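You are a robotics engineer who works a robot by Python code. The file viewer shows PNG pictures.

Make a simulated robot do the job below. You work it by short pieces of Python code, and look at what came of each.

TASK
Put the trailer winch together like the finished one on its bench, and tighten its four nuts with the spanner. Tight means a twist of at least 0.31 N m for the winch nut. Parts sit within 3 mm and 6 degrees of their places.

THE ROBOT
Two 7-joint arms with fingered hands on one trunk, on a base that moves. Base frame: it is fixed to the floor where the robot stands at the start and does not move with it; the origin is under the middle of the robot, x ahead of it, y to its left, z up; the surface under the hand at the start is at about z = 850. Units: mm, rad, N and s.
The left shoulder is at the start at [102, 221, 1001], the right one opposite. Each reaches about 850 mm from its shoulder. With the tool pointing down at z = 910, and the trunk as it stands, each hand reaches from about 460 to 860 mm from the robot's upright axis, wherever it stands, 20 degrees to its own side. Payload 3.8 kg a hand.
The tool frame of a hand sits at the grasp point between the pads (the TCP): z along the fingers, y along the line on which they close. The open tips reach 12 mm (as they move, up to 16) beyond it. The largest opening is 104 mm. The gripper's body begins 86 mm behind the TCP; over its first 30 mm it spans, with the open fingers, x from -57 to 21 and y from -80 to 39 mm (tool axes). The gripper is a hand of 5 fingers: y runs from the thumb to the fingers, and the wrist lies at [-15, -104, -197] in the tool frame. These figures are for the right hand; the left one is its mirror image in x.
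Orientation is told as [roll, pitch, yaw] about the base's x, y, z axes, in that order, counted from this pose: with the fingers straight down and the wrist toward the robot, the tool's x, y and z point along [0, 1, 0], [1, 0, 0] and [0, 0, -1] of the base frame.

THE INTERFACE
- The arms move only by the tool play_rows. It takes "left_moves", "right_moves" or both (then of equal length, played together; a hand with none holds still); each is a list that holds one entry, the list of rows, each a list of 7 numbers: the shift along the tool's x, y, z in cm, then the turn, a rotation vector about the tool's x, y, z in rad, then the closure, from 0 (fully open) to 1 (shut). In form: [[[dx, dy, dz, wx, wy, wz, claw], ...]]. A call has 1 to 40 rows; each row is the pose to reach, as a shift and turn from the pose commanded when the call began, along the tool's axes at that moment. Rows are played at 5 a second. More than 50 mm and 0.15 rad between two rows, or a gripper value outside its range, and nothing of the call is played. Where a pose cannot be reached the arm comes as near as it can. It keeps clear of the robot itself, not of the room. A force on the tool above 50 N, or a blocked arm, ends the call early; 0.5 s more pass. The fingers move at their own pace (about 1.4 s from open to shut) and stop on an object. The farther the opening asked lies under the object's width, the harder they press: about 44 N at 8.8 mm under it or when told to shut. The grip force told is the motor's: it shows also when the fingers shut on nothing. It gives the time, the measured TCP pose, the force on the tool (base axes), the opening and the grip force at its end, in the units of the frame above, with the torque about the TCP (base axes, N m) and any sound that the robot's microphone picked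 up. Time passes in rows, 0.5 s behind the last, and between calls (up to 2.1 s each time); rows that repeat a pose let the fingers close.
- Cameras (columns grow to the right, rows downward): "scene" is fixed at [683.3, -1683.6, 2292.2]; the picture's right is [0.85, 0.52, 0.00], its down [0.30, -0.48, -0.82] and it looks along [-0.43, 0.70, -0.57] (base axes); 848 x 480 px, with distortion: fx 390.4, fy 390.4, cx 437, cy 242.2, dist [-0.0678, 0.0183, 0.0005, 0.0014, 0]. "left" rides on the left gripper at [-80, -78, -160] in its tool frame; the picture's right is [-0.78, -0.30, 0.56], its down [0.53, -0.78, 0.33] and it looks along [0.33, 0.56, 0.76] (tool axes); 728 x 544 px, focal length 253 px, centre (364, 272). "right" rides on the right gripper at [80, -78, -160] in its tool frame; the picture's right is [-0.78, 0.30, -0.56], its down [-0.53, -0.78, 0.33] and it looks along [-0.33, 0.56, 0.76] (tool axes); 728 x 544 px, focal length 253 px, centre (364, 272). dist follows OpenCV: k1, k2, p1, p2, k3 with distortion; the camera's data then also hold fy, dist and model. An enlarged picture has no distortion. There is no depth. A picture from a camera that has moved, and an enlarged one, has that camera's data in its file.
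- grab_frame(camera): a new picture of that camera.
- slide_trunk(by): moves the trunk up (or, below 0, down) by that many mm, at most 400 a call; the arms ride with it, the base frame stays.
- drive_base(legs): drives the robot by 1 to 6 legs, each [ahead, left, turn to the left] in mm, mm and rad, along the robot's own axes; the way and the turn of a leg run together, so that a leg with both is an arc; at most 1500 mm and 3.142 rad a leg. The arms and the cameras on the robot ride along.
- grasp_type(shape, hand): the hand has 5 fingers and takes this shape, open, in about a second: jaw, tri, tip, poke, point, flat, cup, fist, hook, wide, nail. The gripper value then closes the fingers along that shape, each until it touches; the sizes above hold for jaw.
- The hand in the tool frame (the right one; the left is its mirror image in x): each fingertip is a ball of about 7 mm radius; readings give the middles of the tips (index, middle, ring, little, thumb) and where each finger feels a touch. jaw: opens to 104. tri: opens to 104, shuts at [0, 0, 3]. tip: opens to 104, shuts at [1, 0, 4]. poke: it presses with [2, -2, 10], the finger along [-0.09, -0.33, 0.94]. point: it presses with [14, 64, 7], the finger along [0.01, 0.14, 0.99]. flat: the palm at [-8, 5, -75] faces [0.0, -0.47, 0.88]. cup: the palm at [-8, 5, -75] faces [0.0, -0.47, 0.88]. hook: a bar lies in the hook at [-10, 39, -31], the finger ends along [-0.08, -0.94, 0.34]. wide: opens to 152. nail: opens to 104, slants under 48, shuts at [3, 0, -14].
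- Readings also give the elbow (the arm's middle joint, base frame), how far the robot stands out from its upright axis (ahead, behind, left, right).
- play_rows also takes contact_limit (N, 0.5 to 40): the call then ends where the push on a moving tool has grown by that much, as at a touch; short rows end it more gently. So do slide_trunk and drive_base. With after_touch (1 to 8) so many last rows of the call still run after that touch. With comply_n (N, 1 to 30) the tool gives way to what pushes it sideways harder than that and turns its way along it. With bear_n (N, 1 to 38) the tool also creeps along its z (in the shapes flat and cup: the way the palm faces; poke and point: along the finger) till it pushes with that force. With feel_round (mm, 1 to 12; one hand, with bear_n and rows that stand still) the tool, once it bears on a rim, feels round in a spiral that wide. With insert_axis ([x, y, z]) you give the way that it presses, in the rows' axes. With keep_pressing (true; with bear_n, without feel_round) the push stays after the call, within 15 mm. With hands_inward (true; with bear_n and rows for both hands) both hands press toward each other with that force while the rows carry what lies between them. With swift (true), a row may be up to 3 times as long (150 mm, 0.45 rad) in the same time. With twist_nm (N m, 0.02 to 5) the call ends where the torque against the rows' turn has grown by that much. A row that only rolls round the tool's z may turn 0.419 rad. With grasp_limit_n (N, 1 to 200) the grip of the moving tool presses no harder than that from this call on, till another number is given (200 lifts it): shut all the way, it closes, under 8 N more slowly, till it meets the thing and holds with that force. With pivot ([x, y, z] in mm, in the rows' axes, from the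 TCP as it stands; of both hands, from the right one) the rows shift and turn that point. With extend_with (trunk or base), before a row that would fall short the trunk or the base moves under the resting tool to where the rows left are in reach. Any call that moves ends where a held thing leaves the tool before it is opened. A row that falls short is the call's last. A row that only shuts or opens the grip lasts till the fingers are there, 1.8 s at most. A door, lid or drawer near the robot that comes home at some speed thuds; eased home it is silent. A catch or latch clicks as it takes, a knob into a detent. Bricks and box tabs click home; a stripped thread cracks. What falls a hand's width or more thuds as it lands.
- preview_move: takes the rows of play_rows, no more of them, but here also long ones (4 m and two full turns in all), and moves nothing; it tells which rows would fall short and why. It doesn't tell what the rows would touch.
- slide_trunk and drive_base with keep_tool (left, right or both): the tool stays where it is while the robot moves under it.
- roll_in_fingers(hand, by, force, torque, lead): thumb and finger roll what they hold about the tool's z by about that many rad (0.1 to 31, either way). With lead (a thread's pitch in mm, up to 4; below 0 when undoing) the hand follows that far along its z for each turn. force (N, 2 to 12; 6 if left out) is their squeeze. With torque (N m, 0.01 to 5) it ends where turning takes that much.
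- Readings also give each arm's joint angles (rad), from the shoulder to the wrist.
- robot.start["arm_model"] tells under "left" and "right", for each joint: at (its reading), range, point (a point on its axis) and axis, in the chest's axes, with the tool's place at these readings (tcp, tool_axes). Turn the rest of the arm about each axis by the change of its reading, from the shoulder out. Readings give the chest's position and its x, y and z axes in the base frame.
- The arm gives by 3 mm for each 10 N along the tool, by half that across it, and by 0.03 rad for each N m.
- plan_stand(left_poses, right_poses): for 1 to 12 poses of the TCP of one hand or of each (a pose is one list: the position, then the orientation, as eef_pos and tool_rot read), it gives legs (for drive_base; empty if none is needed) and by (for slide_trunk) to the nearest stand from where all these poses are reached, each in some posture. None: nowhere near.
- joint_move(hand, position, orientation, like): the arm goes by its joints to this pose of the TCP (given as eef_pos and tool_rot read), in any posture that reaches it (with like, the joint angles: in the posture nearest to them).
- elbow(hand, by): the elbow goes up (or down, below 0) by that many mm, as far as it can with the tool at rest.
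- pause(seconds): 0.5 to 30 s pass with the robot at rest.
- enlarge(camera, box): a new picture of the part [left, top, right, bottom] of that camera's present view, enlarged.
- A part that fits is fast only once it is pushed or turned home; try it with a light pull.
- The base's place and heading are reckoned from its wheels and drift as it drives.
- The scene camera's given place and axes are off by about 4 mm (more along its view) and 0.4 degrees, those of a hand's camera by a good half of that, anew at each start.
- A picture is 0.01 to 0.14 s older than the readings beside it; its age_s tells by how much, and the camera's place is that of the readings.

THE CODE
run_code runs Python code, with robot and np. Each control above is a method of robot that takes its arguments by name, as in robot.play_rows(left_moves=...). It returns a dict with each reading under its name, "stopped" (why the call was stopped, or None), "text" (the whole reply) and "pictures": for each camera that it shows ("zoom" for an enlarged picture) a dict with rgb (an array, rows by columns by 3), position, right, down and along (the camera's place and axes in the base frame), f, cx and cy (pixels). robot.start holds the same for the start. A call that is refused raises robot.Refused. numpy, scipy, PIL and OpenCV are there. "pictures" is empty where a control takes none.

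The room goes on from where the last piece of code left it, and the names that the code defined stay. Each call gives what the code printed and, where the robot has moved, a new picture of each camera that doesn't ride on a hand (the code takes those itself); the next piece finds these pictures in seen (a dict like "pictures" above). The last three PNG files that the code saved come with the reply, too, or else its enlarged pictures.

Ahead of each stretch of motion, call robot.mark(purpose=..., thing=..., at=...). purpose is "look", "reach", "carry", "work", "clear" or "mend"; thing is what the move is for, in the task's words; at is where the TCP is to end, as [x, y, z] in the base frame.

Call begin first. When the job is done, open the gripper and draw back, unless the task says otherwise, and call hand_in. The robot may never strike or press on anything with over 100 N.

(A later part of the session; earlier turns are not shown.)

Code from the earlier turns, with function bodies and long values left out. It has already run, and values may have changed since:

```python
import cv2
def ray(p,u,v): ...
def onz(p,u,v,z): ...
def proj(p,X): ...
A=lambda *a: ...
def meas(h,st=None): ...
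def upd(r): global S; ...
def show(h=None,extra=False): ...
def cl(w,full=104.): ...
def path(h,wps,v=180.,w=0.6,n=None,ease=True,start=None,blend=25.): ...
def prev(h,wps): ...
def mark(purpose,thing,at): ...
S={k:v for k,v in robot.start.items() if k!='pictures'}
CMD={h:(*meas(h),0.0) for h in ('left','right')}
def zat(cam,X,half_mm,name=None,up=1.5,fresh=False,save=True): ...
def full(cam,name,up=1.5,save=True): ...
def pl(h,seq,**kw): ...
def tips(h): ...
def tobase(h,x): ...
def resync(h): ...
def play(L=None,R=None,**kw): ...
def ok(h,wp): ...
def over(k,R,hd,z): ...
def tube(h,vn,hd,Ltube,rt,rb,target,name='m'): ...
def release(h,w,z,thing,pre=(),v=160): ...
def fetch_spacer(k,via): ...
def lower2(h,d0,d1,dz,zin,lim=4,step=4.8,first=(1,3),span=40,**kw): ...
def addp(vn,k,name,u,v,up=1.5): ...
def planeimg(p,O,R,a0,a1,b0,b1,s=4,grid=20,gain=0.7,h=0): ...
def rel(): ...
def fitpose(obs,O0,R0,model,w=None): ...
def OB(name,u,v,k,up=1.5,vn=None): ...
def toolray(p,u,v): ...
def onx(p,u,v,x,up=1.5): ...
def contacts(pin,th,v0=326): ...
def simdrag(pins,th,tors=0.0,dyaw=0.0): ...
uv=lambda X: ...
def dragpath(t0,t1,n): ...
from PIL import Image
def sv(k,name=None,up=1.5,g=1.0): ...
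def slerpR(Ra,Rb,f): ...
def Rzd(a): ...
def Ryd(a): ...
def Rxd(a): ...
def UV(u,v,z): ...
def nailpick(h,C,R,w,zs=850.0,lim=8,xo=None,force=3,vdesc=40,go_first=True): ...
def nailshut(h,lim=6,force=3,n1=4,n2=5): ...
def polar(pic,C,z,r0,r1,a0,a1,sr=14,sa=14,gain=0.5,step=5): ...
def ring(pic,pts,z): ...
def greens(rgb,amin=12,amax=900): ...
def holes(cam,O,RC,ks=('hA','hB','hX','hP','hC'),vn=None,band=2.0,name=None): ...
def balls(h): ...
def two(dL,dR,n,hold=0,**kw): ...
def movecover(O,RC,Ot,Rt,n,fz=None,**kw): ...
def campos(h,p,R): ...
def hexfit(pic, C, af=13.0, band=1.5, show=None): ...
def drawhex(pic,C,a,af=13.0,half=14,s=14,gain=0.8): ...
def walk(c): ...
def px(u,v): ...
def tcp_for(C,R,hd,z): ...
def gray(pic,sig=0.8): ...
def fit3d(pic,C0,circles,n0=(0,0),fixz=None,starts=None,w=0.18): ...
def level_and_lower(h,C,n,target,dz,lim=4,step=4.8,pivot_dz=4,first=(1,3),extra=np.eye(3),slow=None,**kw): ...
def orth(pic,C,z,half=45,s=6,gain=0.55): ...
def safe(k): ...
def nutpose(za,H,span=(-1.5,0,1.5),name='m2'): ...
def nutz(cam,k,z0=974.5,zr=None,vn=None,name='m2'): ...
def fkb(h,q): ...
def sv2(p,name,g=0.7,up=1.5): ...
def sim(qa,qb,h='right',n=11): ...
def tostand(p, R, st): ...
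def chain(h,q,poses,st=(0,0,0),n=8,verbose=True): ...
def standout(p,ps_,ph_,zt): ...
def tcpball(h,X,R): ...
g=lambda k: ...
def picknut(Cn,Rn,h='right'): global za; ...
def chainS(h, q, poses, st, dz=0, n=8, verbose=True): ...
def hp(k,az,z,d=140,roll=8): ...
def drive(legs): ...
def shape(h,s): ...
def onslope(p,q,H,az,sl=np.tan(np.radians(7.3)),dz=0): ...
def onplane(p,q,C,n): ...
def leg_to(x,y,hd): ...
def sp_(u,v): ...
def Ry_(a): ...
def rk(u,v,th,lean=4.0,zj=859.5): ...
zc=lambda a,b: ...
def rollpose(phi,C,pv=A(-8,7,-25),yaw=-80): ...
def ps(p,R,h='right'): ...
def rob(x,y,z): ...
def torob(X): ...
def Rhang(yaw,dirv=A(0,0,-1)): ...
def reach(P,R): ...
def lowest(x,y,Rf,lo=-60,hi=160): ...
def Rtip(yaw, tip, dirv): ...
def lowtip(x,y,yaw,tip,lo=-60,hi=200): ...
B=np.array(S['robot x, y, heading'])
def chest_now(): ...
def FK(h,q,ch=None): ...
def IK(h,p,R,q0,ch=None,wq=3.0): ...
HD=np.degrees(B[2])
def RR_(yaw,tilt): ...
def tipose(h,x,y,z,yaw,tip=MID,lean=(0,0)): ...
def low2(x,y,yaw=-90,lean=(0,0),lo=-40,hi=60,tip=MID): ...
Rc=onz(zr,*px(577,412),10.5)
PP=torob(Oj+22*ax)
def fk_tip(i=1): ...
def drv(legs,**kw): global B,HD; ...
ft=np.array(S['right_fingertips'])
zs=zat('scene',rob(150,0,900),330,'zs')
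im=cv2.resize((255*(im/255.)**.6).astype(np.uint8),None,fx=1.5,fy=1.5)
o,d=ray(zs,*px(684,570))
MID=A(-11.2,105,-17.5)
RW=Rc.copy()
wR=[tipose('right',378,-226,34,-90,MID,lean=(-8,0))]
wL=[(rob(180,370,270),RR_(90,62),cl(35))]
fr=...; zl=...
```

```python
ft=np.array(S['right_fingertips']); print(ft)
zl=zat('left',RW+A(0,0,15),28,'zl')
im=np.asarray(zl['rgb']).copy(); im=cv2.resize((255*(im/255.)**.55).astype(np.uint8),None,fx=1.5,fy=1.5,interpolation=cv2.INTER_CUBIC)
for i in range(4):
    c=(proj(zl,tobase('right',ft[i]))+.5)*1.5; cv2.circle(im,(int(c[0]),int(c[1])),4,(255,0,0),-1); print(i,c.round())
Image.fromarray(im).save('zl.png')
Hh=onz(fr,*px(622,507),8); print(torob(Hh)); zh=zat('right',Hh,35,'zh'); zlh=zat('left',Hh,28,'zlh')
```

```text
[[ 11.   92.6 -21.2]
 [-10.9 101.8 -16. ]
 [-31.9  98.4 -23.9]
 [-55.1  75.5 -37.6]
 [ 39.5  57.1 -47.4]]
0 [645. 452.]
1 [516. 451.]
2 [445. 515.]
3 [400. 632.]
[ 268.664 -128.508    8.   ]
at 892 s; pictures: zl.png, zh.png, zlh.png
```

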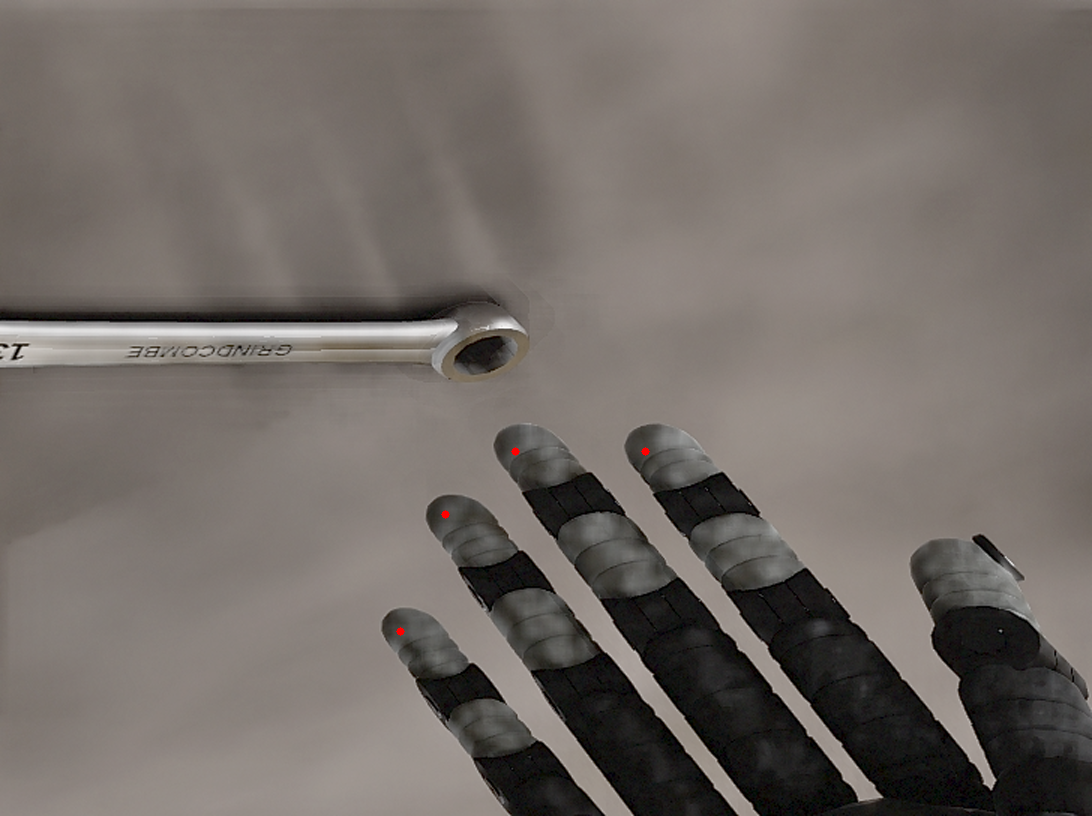

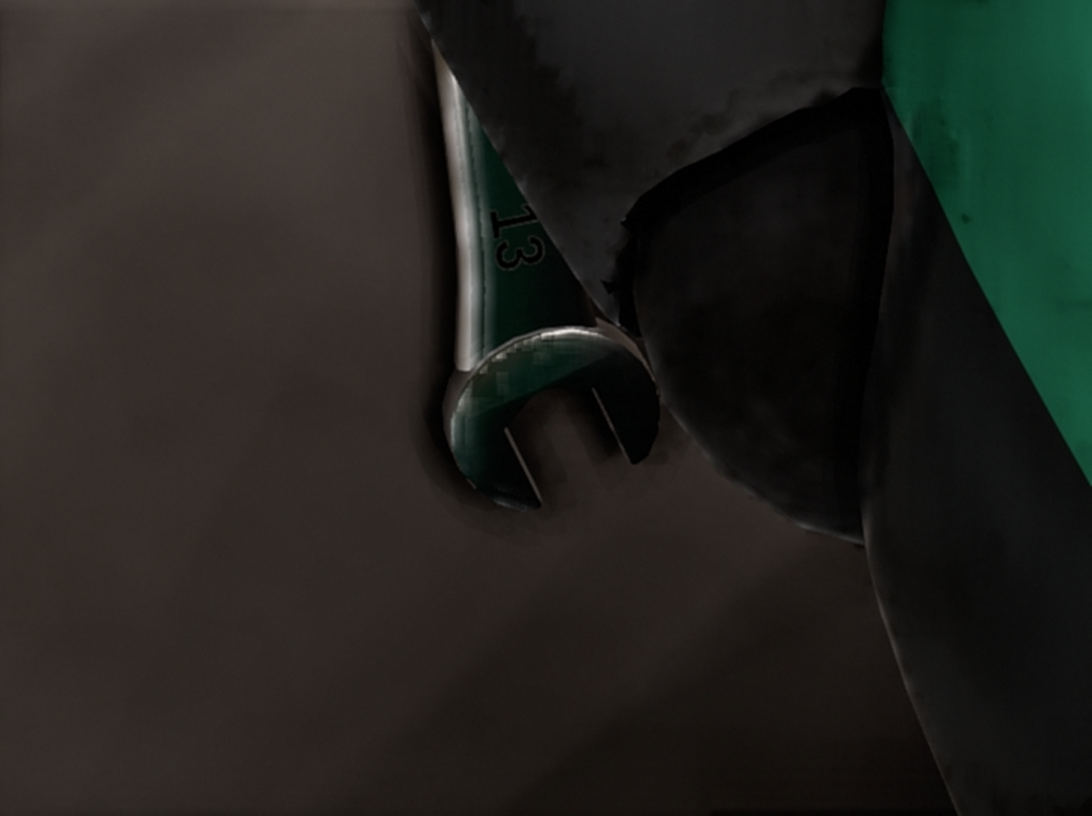

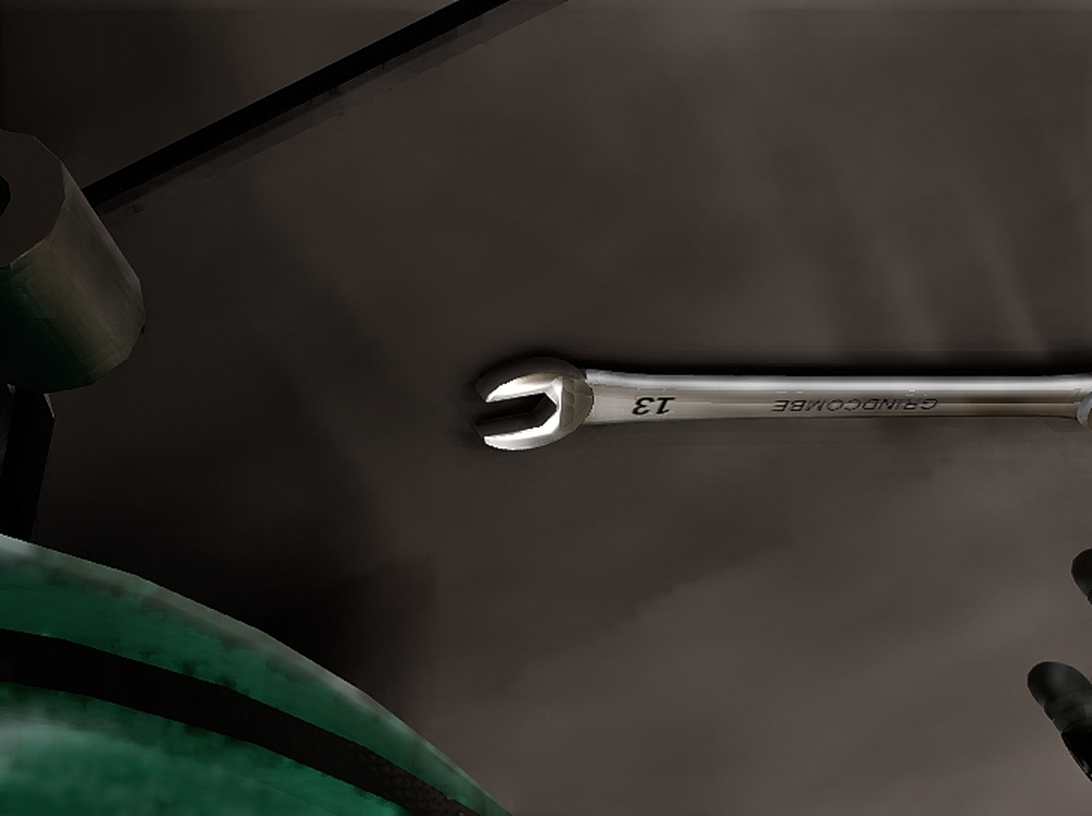

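```python
Rg1=onz(zl,*px(485-9,355-2),8.0); print('ring (left cam)',torob(Rg1).round(1))
for z in (8,6,5.5):
    P={k:onz(zh,*px(*q),z) for k,q in dict(tL=(632,462),cL=(593,390),cR=(507,428),tR=(541,503)).items()}
    O_=(P['cL']+P['cR'])/2; d=(P['tL']-P['cL'])+(P['tR']-P['cR']); d/=np.linalg.norm(d); O_=O_+3.9*d
    print(z,'head (right cam)',torob(O_).round(1),np.linalg.norm((O_-Rg1)[:2]).round(1),np.degrees(np.arctan2(*(Rzd(-HD)@d)[1::-1])).round(1))
print('head (left cam)',torob(onz(zlh,*px(527-9,414-2),5.5)).round(1))
print(np.degrees(np.arctan2(*(torob(Rg1)-torob(O_))[1::-1])))
```

```text
ring (left cam) [ 386.1 -222.7    8. ]
8 head (right cam) [ 264.4 -128.     8. ] 154.2 158.2
6 head (right cam) [ 263.1 -127.5    6. ] 155.5 158.2
5.5 head (right cam) [ 262.8 -127.3    5.5] 155.9 158.2
head (left cam) [ 263.1 -130.     5.5]
-37.749313844707295
at 892 s; pictures: none, as the robot has not moved
```

```python
MID=A(-10.9,102.5,-16.3)
w1=tipose('right',385,-221,20,-90,MID,lean=(-5,0))
seq=[w1]+[(w1[0]-A(0,0,2.0*k),w1[1],0.0) for k in range(1,9)]
print(prev('right',[seq[0],seq[-1]]).split('\n')[0])
mark('mend','spanner on the floor',seq[-1][0])
pl('right',seq,contact_limit=3); show('right'); print(fk_tip().round(1),S['right_fingertips'][1],torob(tobase('right',MID)).round(1))
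def zoomL(X,half=28,name='zl',g=.55):
    z=zat('left',X,half,name,save=False); im=np.asarray(z['rgb']); Image.fromarray(cv2.resize((255*(im/255.)**g).astype(np.uint8),None,fx=1.5,fy=1.5,interpolation=cv2.INTER_CUBIC)).save(name+'.png'); return z
zl=zoomL(rob(380,-221,12))
```

```text
every row is in reach
STOPPED: stopped in row 5 (right hand): the force on the tool changed by as much as was asked; the commanded pose now lies on the row's line, as far along as the tool got
right pos [401.3, -15.6, 78.7] rpy [ 12.8  44.6 -65.9] F [-4.3, 2.0, 17.3] T [-1.33, -0.05, -0.31] w 0.0 gf 0.0 q [0.656, 0.209, -0.857, 0.548, 0.747, -0.33, 1.653]
   | right_touch: [-, [-13.3, 110.0, -15.0], -, -, -]
   | right joints allow a turn about the tool's z of: [0.349, -0.175]
   | stopped in row 5 (right hand): the force on the tool changed by as much as was asked; the commanded pose now lies on the row's line, as far along as the tool got
[ 384.8 -227.1   15.1] [-11.6, 104.6, -16.9] [ 385.1 -225.2   16.3]
at 894 s; pictures: scene, zl.png
```

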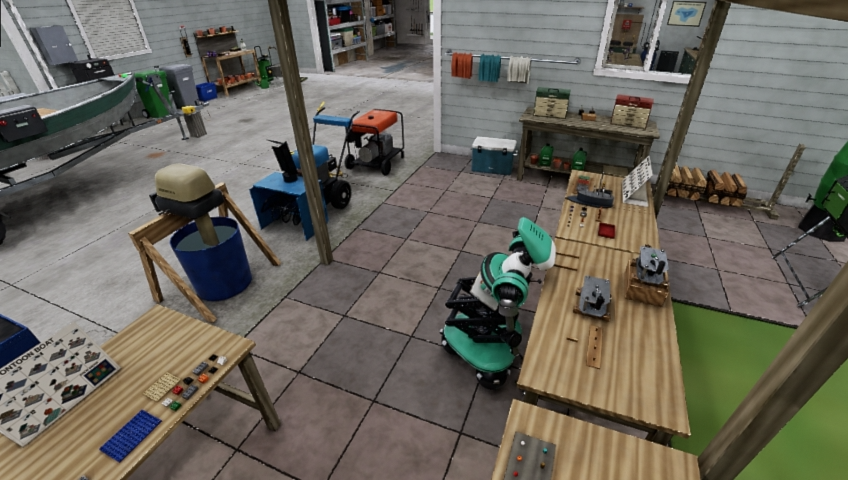

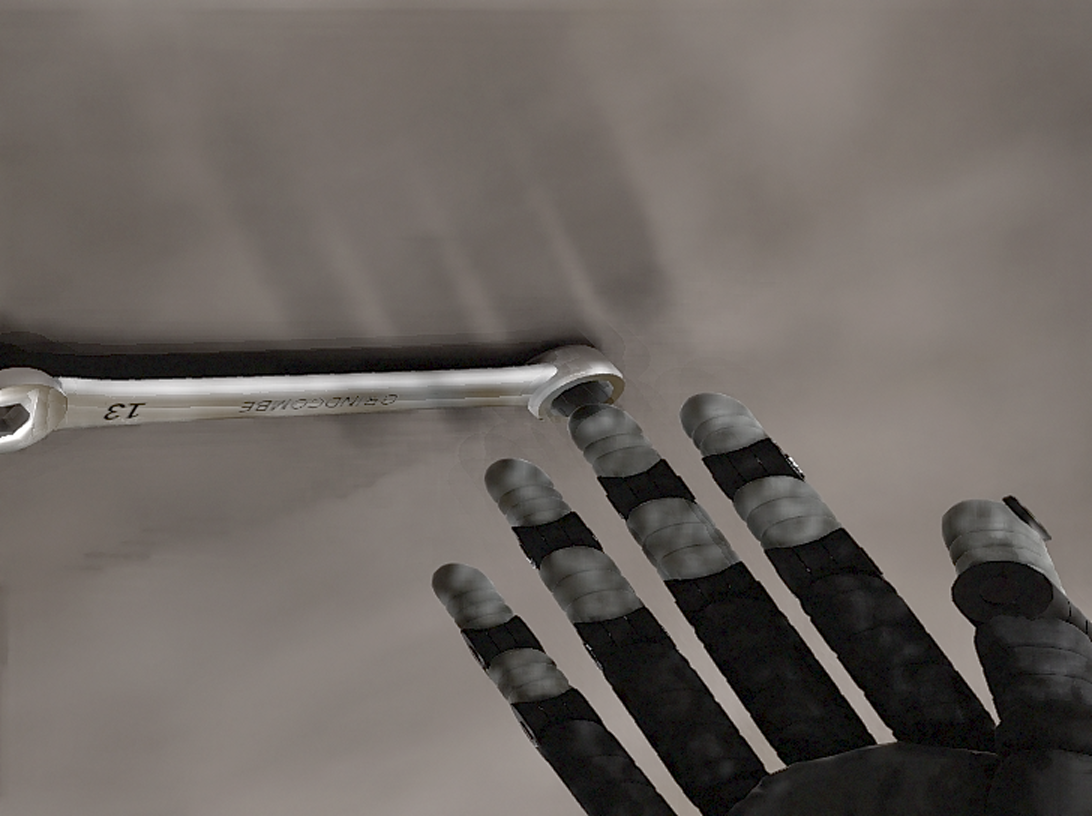

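```python
print('touch',torob(tobase('right',(-13.3,110,-15))).round(1),'cmd tip',torob(CMD['right'][0]+CMD['right'][1]@MID).round(1))
zh=zat('right',Hh,35,'zh_',save=False); sv2(zh,'zh',.5)
zlh=zoomL(Hh,name='zlh'); zl=zoomL(rob(384,-222,10),name='zl_')
rgb=np.asarray(zl['rgb']); c=proj(zl,rob(384,-222,10)); x0,y0=int(c[0])-70,int(c[1])-55
Image.fromarray(cv2.resize((255*(rgb[y0:y0+110,x0:x0+150]/255.)**.5).astype(np.uint8),None,fx=7,fy=7,interpolation=cv2.INTER_CUBIC)).save('zc.png'); print(x0,y0)
import os; os.remove('zl_.png')
```

```text
touch [ 384.1 -229.6    9.7] cmd tip [ 384.8 -220.9   15.9]
292 214
at 894 s; pictures: zh.png, zlh.png, zc.png
```

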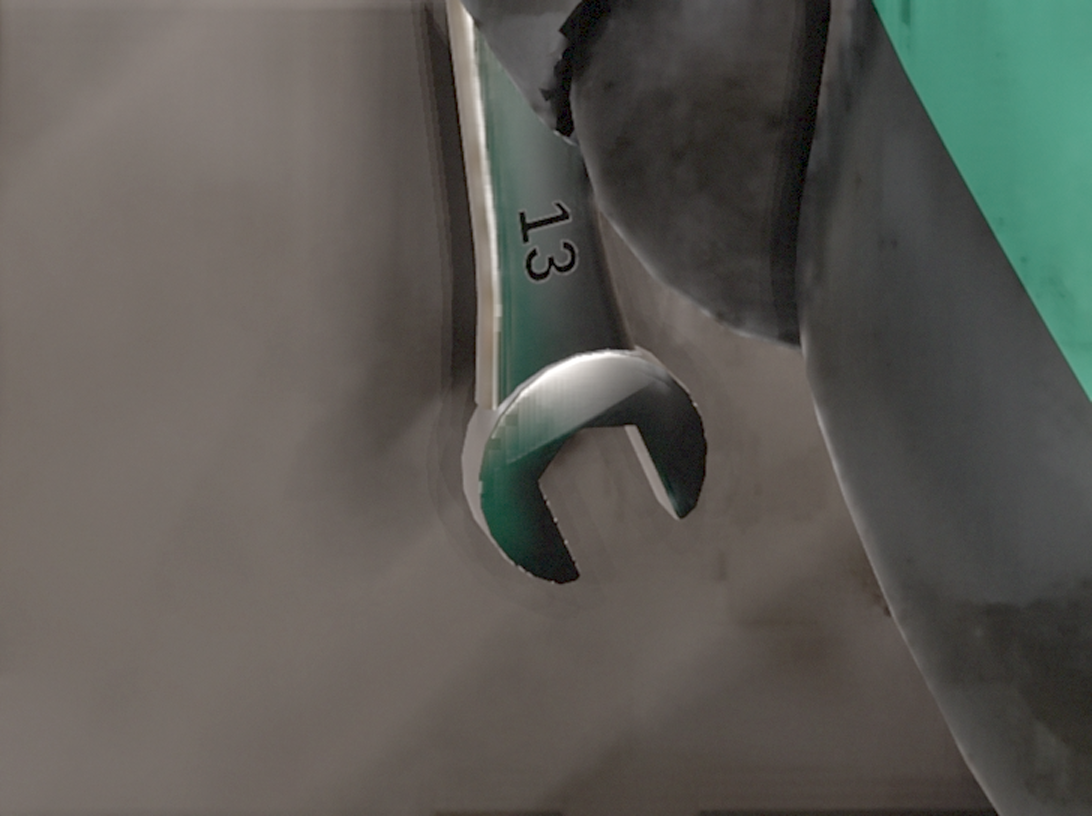

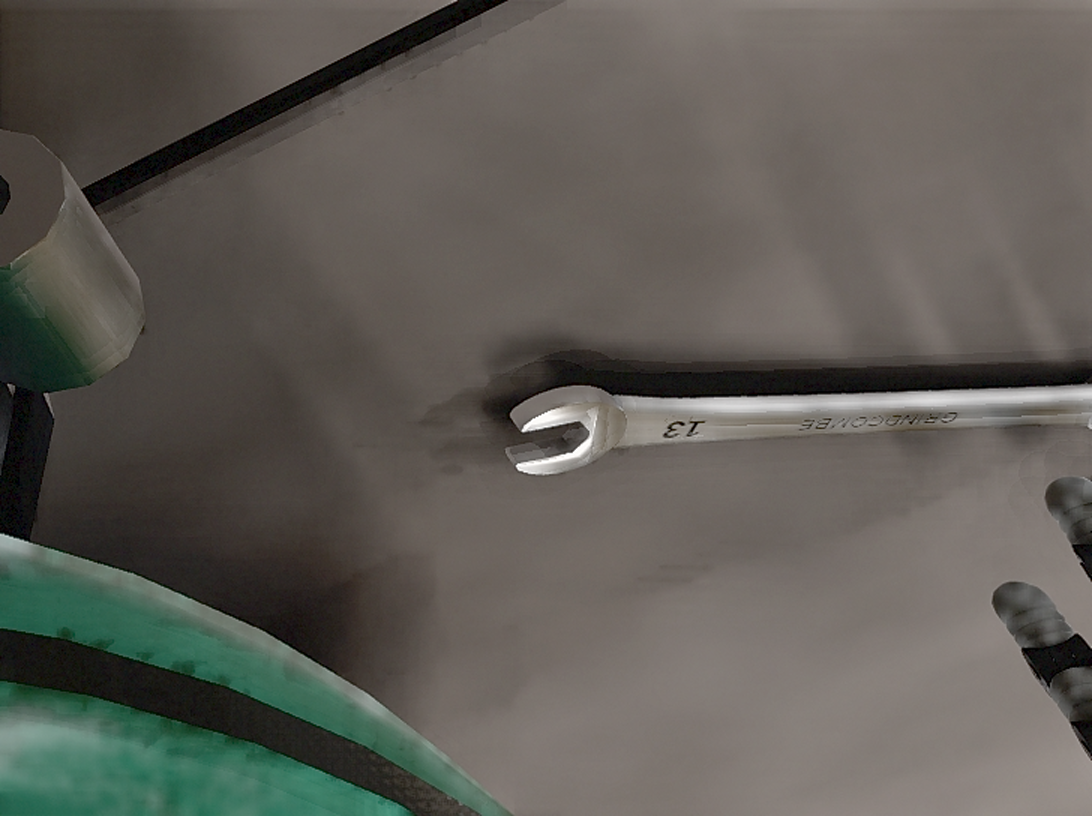

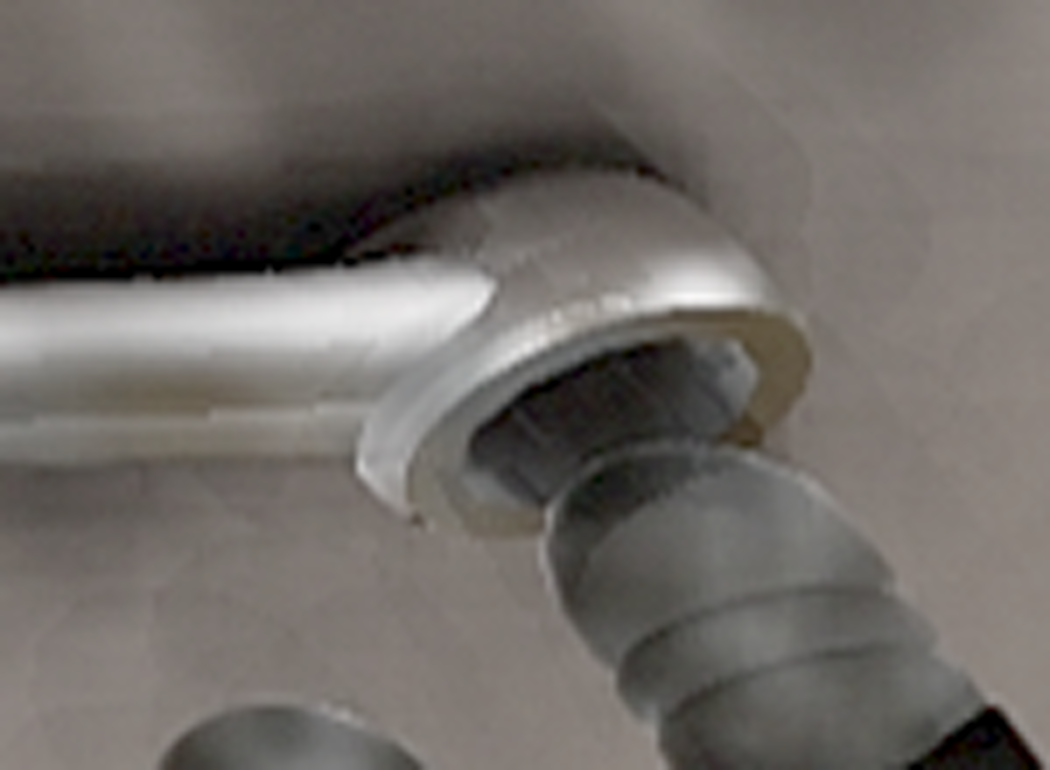

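```python
p0,R0,_=CMD['right']; dv=Rzd(HD)@A(1,-0.5,0)
pl('right',[(p0+A(0,0,3),R0,0.0),(p0+A(0,0,4)+dv,R0,0.0),(p0+A(0,0,3)+dv,R0,0.0)]); show('right'); print(fk_tip().round(1),S['right_fingertips'][1])
def crop(pic,X,name,w=75,h=55,s=7,g=.5):
    rgb=np.asarray(pic['rgb']); c=proj(pic,X); x0,y0=max(0,int(c[0])-w),max(0,int(c[1])-h)
    Image.fromarray(cv2.resize((255*(rgb[y0:y0+2*h,x0:x0+2*w]/255.)**g).astype(np.uint8),None,fx=s,fy=s,interpolation=cv2.INTER_CUBIC)).save(name+'.png'); return lambda a,b:((a+.5)/s-.5+x0,(b+.5)/s-.5+y0)
zl=zat('left',rob(384,-222,10),28,'x',save=False); f1=crop(zl,rob(384,-222,12),'zc1')
p0,R0,_=CMD['right']
pl('right',[(p0-A(0,0,0.8*k),R0,0.0) for k in range(1,13)],contact_limit=2.5); show('right'); print(fk_tip().round(1),S['right_fingertips'][1],S.get('right_touch'))
zl2=zat('left',rob(384,-222,10),28,'x',save=False); f2=crop(zl2,rob(384,-222,12),'zc2')
```

```text
right pos [400.8, -15.2, 85.5] rpy [ 14.2  47.  -64.6] F [0.5, -0.2, 0.4] T [0.01, -0.03, 0.0] w 0.0 gf 0.1 q [0.628, 0.255, -0.853, 0.625, 0.845, -0.339, 1.571]
   | right joints allow a turn about the tool's z of: [0.524, -0.175]
[ 386.  -227.    19.3] [-11.0, 106.1, -20.1]
STOPPED: stopped in row 5 (right hand): the force on the tool changed by as much as was asked; the commanded pose now lies on the row's line, as far along as the tool got
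right pos [400.9, -15.7, 81.8] rpy [ 13.9  46.6 -64.7] F [-1.4, 0.8, 5.1] T [-0.35, -0.02, -0.06] w 0.0 gf 0.0 q [0.642, 0.234, -0.855, 0.581, 0.852, -0.326, 1.555]
   | right_touch: [-, [-14.8, 114.1, -19.0], -, -, -]
   | right joints allow a turn about the tool's z of: [0.349, -0.175]
   | stopped in row 5 (right hand): the force on the tool changed by as much as was asked; the commanded pose now lies on the row's line, as far along as the tool got
[ 385.9 -226.2   14.5] [-11.3, 106.2, -17.6] [None, [-14.8, 114.1, -19.0], None, None, None]
at 897 s; pictures: scene, zc1.png, zc2.png
```

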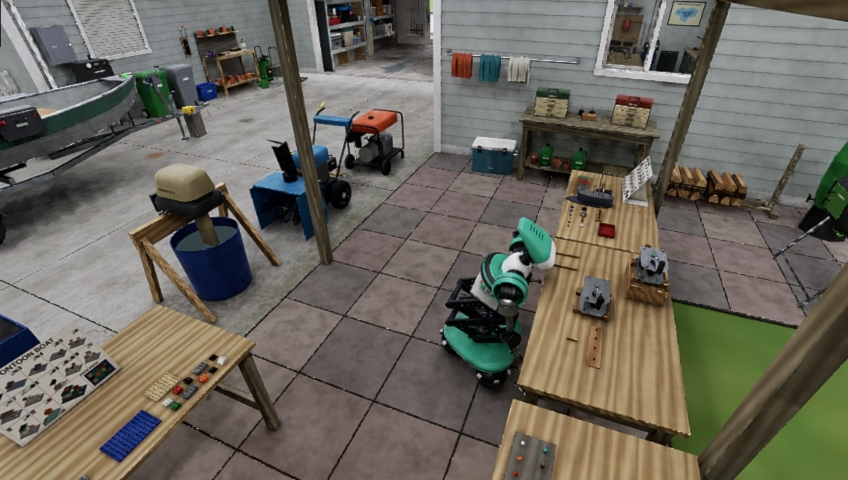

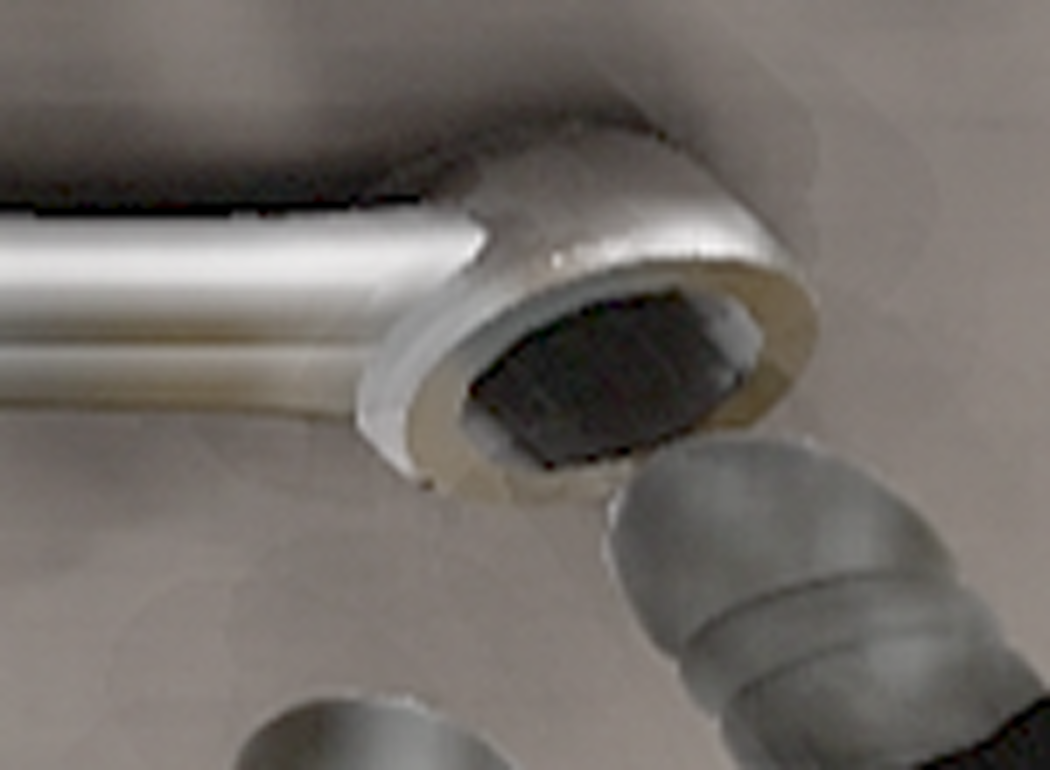

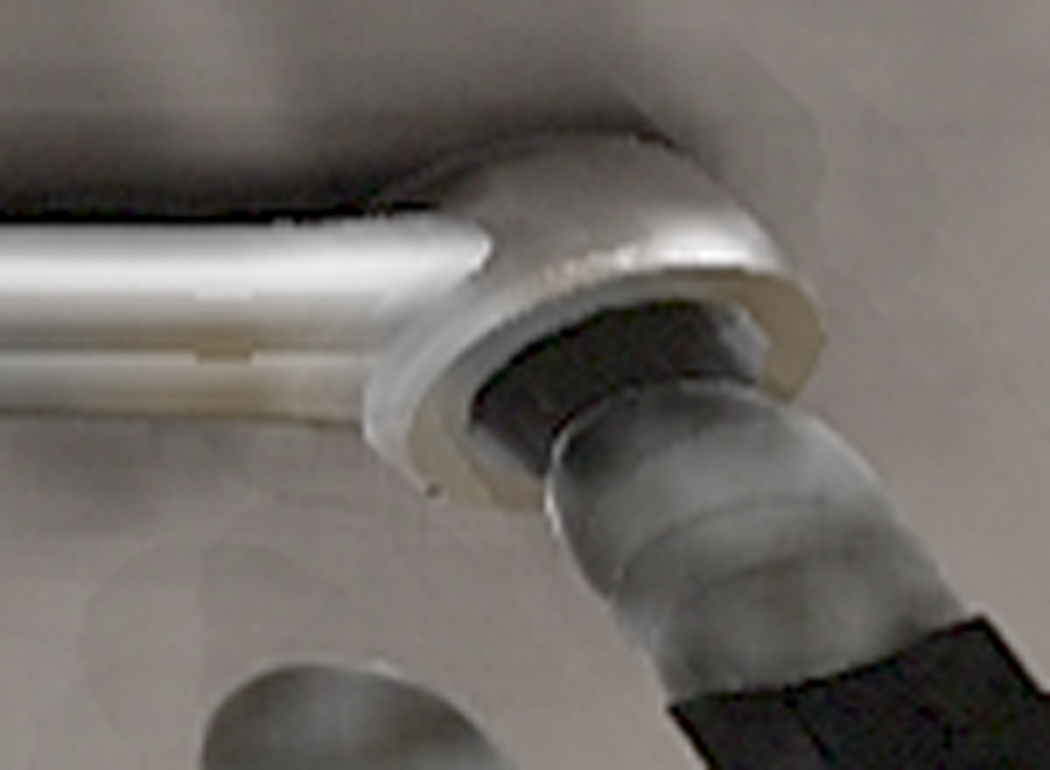

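```python
print('touch',torob(tobase('right',(-14.8,114.1,-19))).round(1))
p0,R0,_=CMD['right']; dv=Rzd(HD)@A(0.3,5.5,0)
pl('right',[(p0+A(0,0,2.5)+0.2*dv,R0,0.0),(p0+A(0,0,2.5)+dv,R0,0.0),(p0+A(0,0,2)+dv,R0,0.0)]); print(fk_tip().round(1),S['right_fingertips'][1])
zl=zat('left',rob(384,-222,10),28,'x',save=False); f1=crop(zl,rob(384,-222,12),'zc1')
p0,R0,_=CMD['right']
pl('right',[(p0-A(0,0,0.8*k),R0,0.0) for k in range(1,14)],contact_limit=2.5); show('right'); print(fk_tip().round(1),S['right_fingertips'][1])
if S['right_touch'][1]: print('touch',torob(tobase('right',S['right_touch'][1])).round(1))
zl2=zat('left',rob(384,-222,10),28,'x',save=False); f2=crop(zl2,rob(384,-222,12),'zc2')
```

```text
touch [ 383.8 -232.8    9.1]
[ 384.7 -216.3   17.6] [-11.3, 104.1, -16.2]
STOPPED: stopped in row 13 (right hand): the force on the tool changed by as much as was asked; the commanded pose now lies on the row's line, as far along as the tool got
right pos [400.0, -9.9, 75.1] rpy [ 14.   46.5 -64.6] F [0.9, -0.3, -0.4] T [-0.09, -0.06, 0.01] w 0.0 gf 0.1 q [0.684, 0.169, -0.855, 0.447, 0.97, -0.284, 1.415]
   | right_touch: [-, [-11.5, 106.2, -18.0], -, -, -]
   | right joints allow a turn about the tool's z of: [0.175, 0.0]
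   | stopped in row 13 (right hand): the force on the tool changed by as much as was asked; the commanded pose now lies on the row's line, as far along as the tool got
[ 387.1 -220.5    9.7] [-10.1, 105.1, -18.8]
touch [ 385.9 -220.8    8.1]
at 901 s; pictures: scene, zc1.png, zc2.png
```

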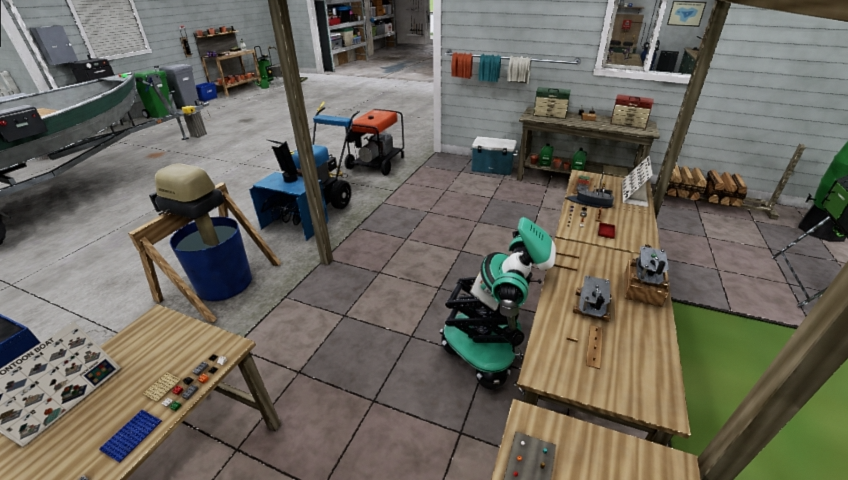

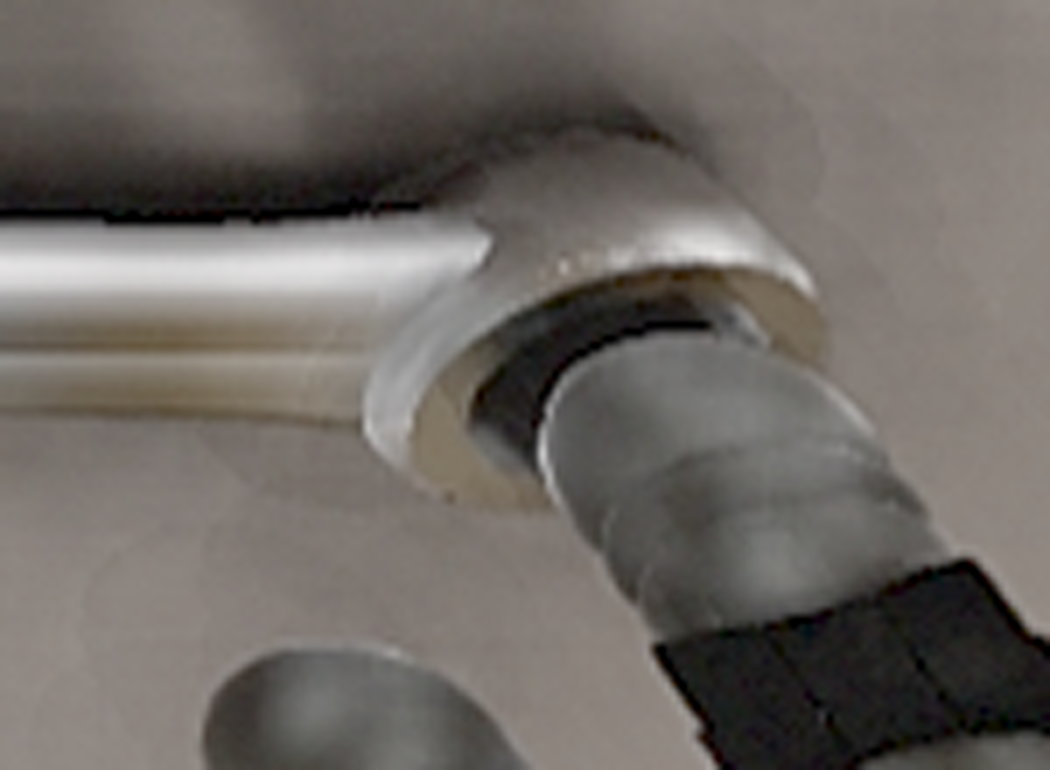

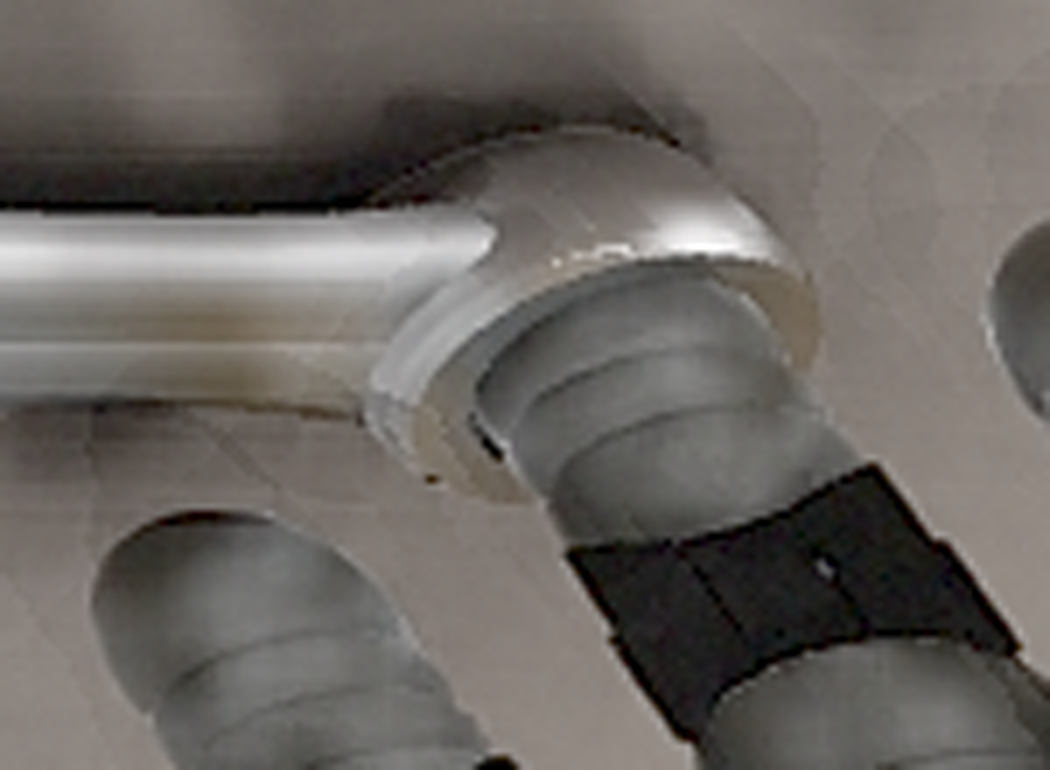

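```python
p0,R0,_=CMD['right']
seq=[(p0-A(0,0,0.7*k),R0,0.0) for k in range(1,8)]
print(prev('right',seq[-1:]).split('\n')[0])
pl('right',seq,contact_limit=14); show('right'); print(fk_tip().round(1),S['right_fingertips'][1])
if S['right_touch'][1]: print('touch',torob(tobase('right',S['right_touch'][1])).round(1))
zl2=zat('left',rob(384,-222,10),28,'x',save=False); f2=crop(zl2,rob(384,-222,12),'zc2'); zlh=zoomL(rob(330,-180,10),60,'zlh')
```

```text
every row is in reach
STOPPED: stopped in row 5 (right hand): the force on the tool changed by as much as was asked; the commanded pose now lies on the row's line, as far along as the tool got
right pos [405.5, -11.8, 68.4] rpy [ 12.9  43.  -65.8] F [-7.8, 3.8, 38.3] T [-2.91, -0.13, -0.57] w 0.0 gf 0.1 q [0.77, 0.059, -0.866, 0.213, 1.004, -0.222, 1.36]
   | right_touch: [-, [-17.0, 105.0, -11.3], -, -, -]
   | right joints allow a turn about the tool's z of: [0.175, 0.0]
   | stopped in row 5 (right hand): the force on the tool changed by as much as was asked; the commanded pose now lies on the row's line, as far along as the tool got
[ 386.9 -218.4    7.9] [-14.0, 98.3, -12.4]
touch [ 385.2 -222.7    2.1]
at 902 s; pictures: scene, zc2.png, zlh.png
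```

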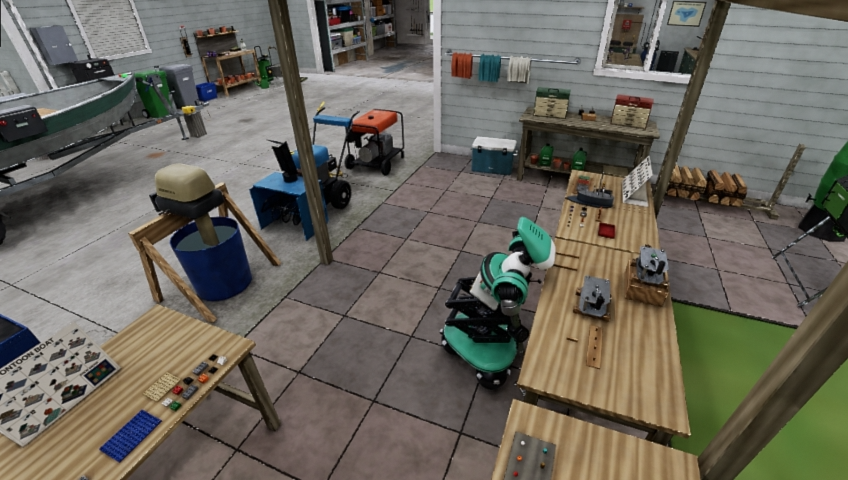

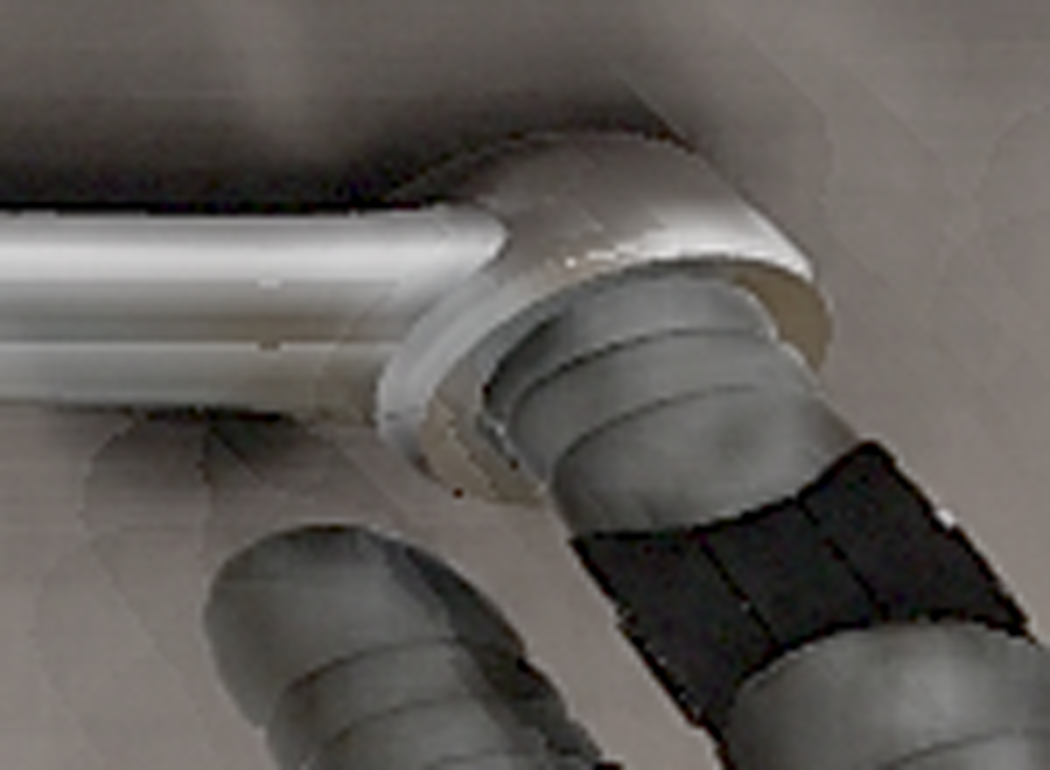

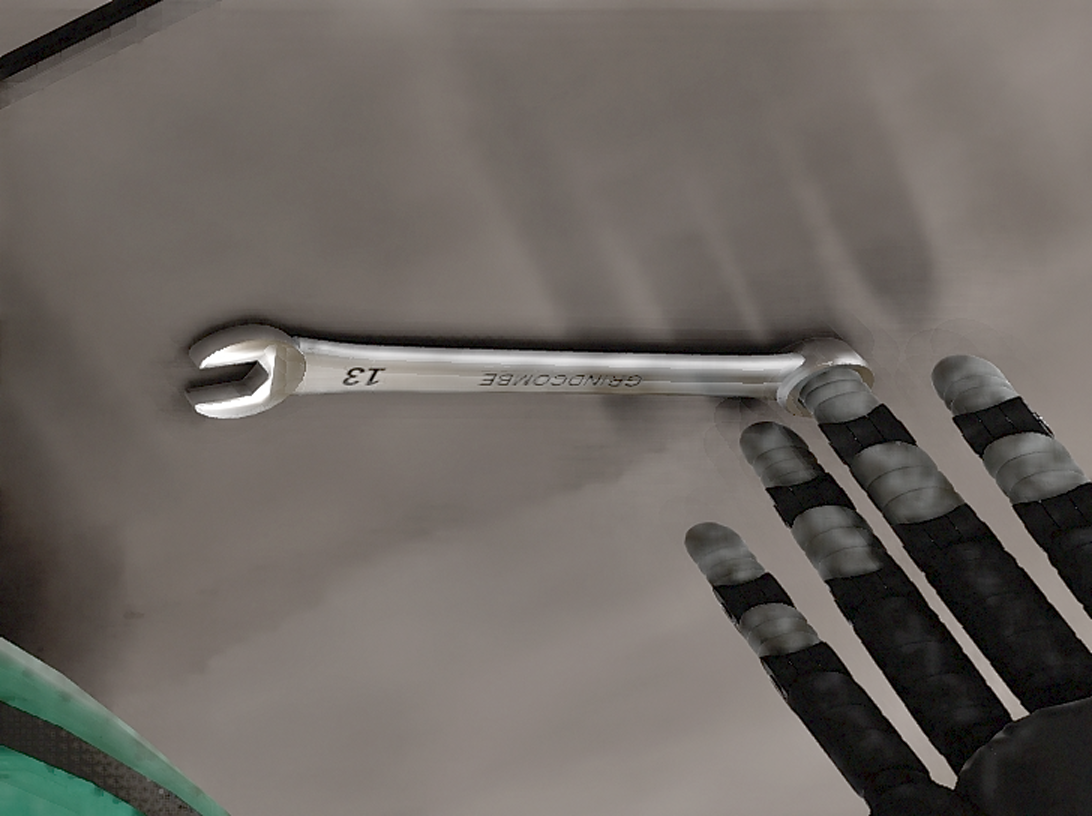

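```python
PIN=(p0.copy(),R0.copy())
seq=[(p0+A(0,0,z),R0,0.0) for z in (-1,0,1.5,3,5,7,9,11)]
pl('right',seq); show('right'); print(fk_tip().round(1),S['right_fingertips'][1])
zl2=zat('left',rob(384,-222,10),28,'x',save=False); f2=crop(zl2,rob(384,-222,14),'zc2'); zlh=zoomL(rob(330,-180,10),60,'zlh')
```

```text
right pos [401.0, -10.9, 85.8] rpy [ 14.2  46.8 -64.5] F [0.4, -0.7, 0.5] T [0.02, -0.03, 0.0] w 0.0 gf 0.0 q [0.625, 0.246, -0.848, 0.634, 0.792, -0.344, 1.613]
   | right_touch: [-, [-11.8, 106.6, -22.1], -, -, -]
   | right joints allow a turn about the tool's z of: [0.524, -0.524]
[ 386.6 -224.2   20. ] [-11.7, 106.7, -20.9]
at 905 s; pictures: scene, zc2.png, zlh.png
```

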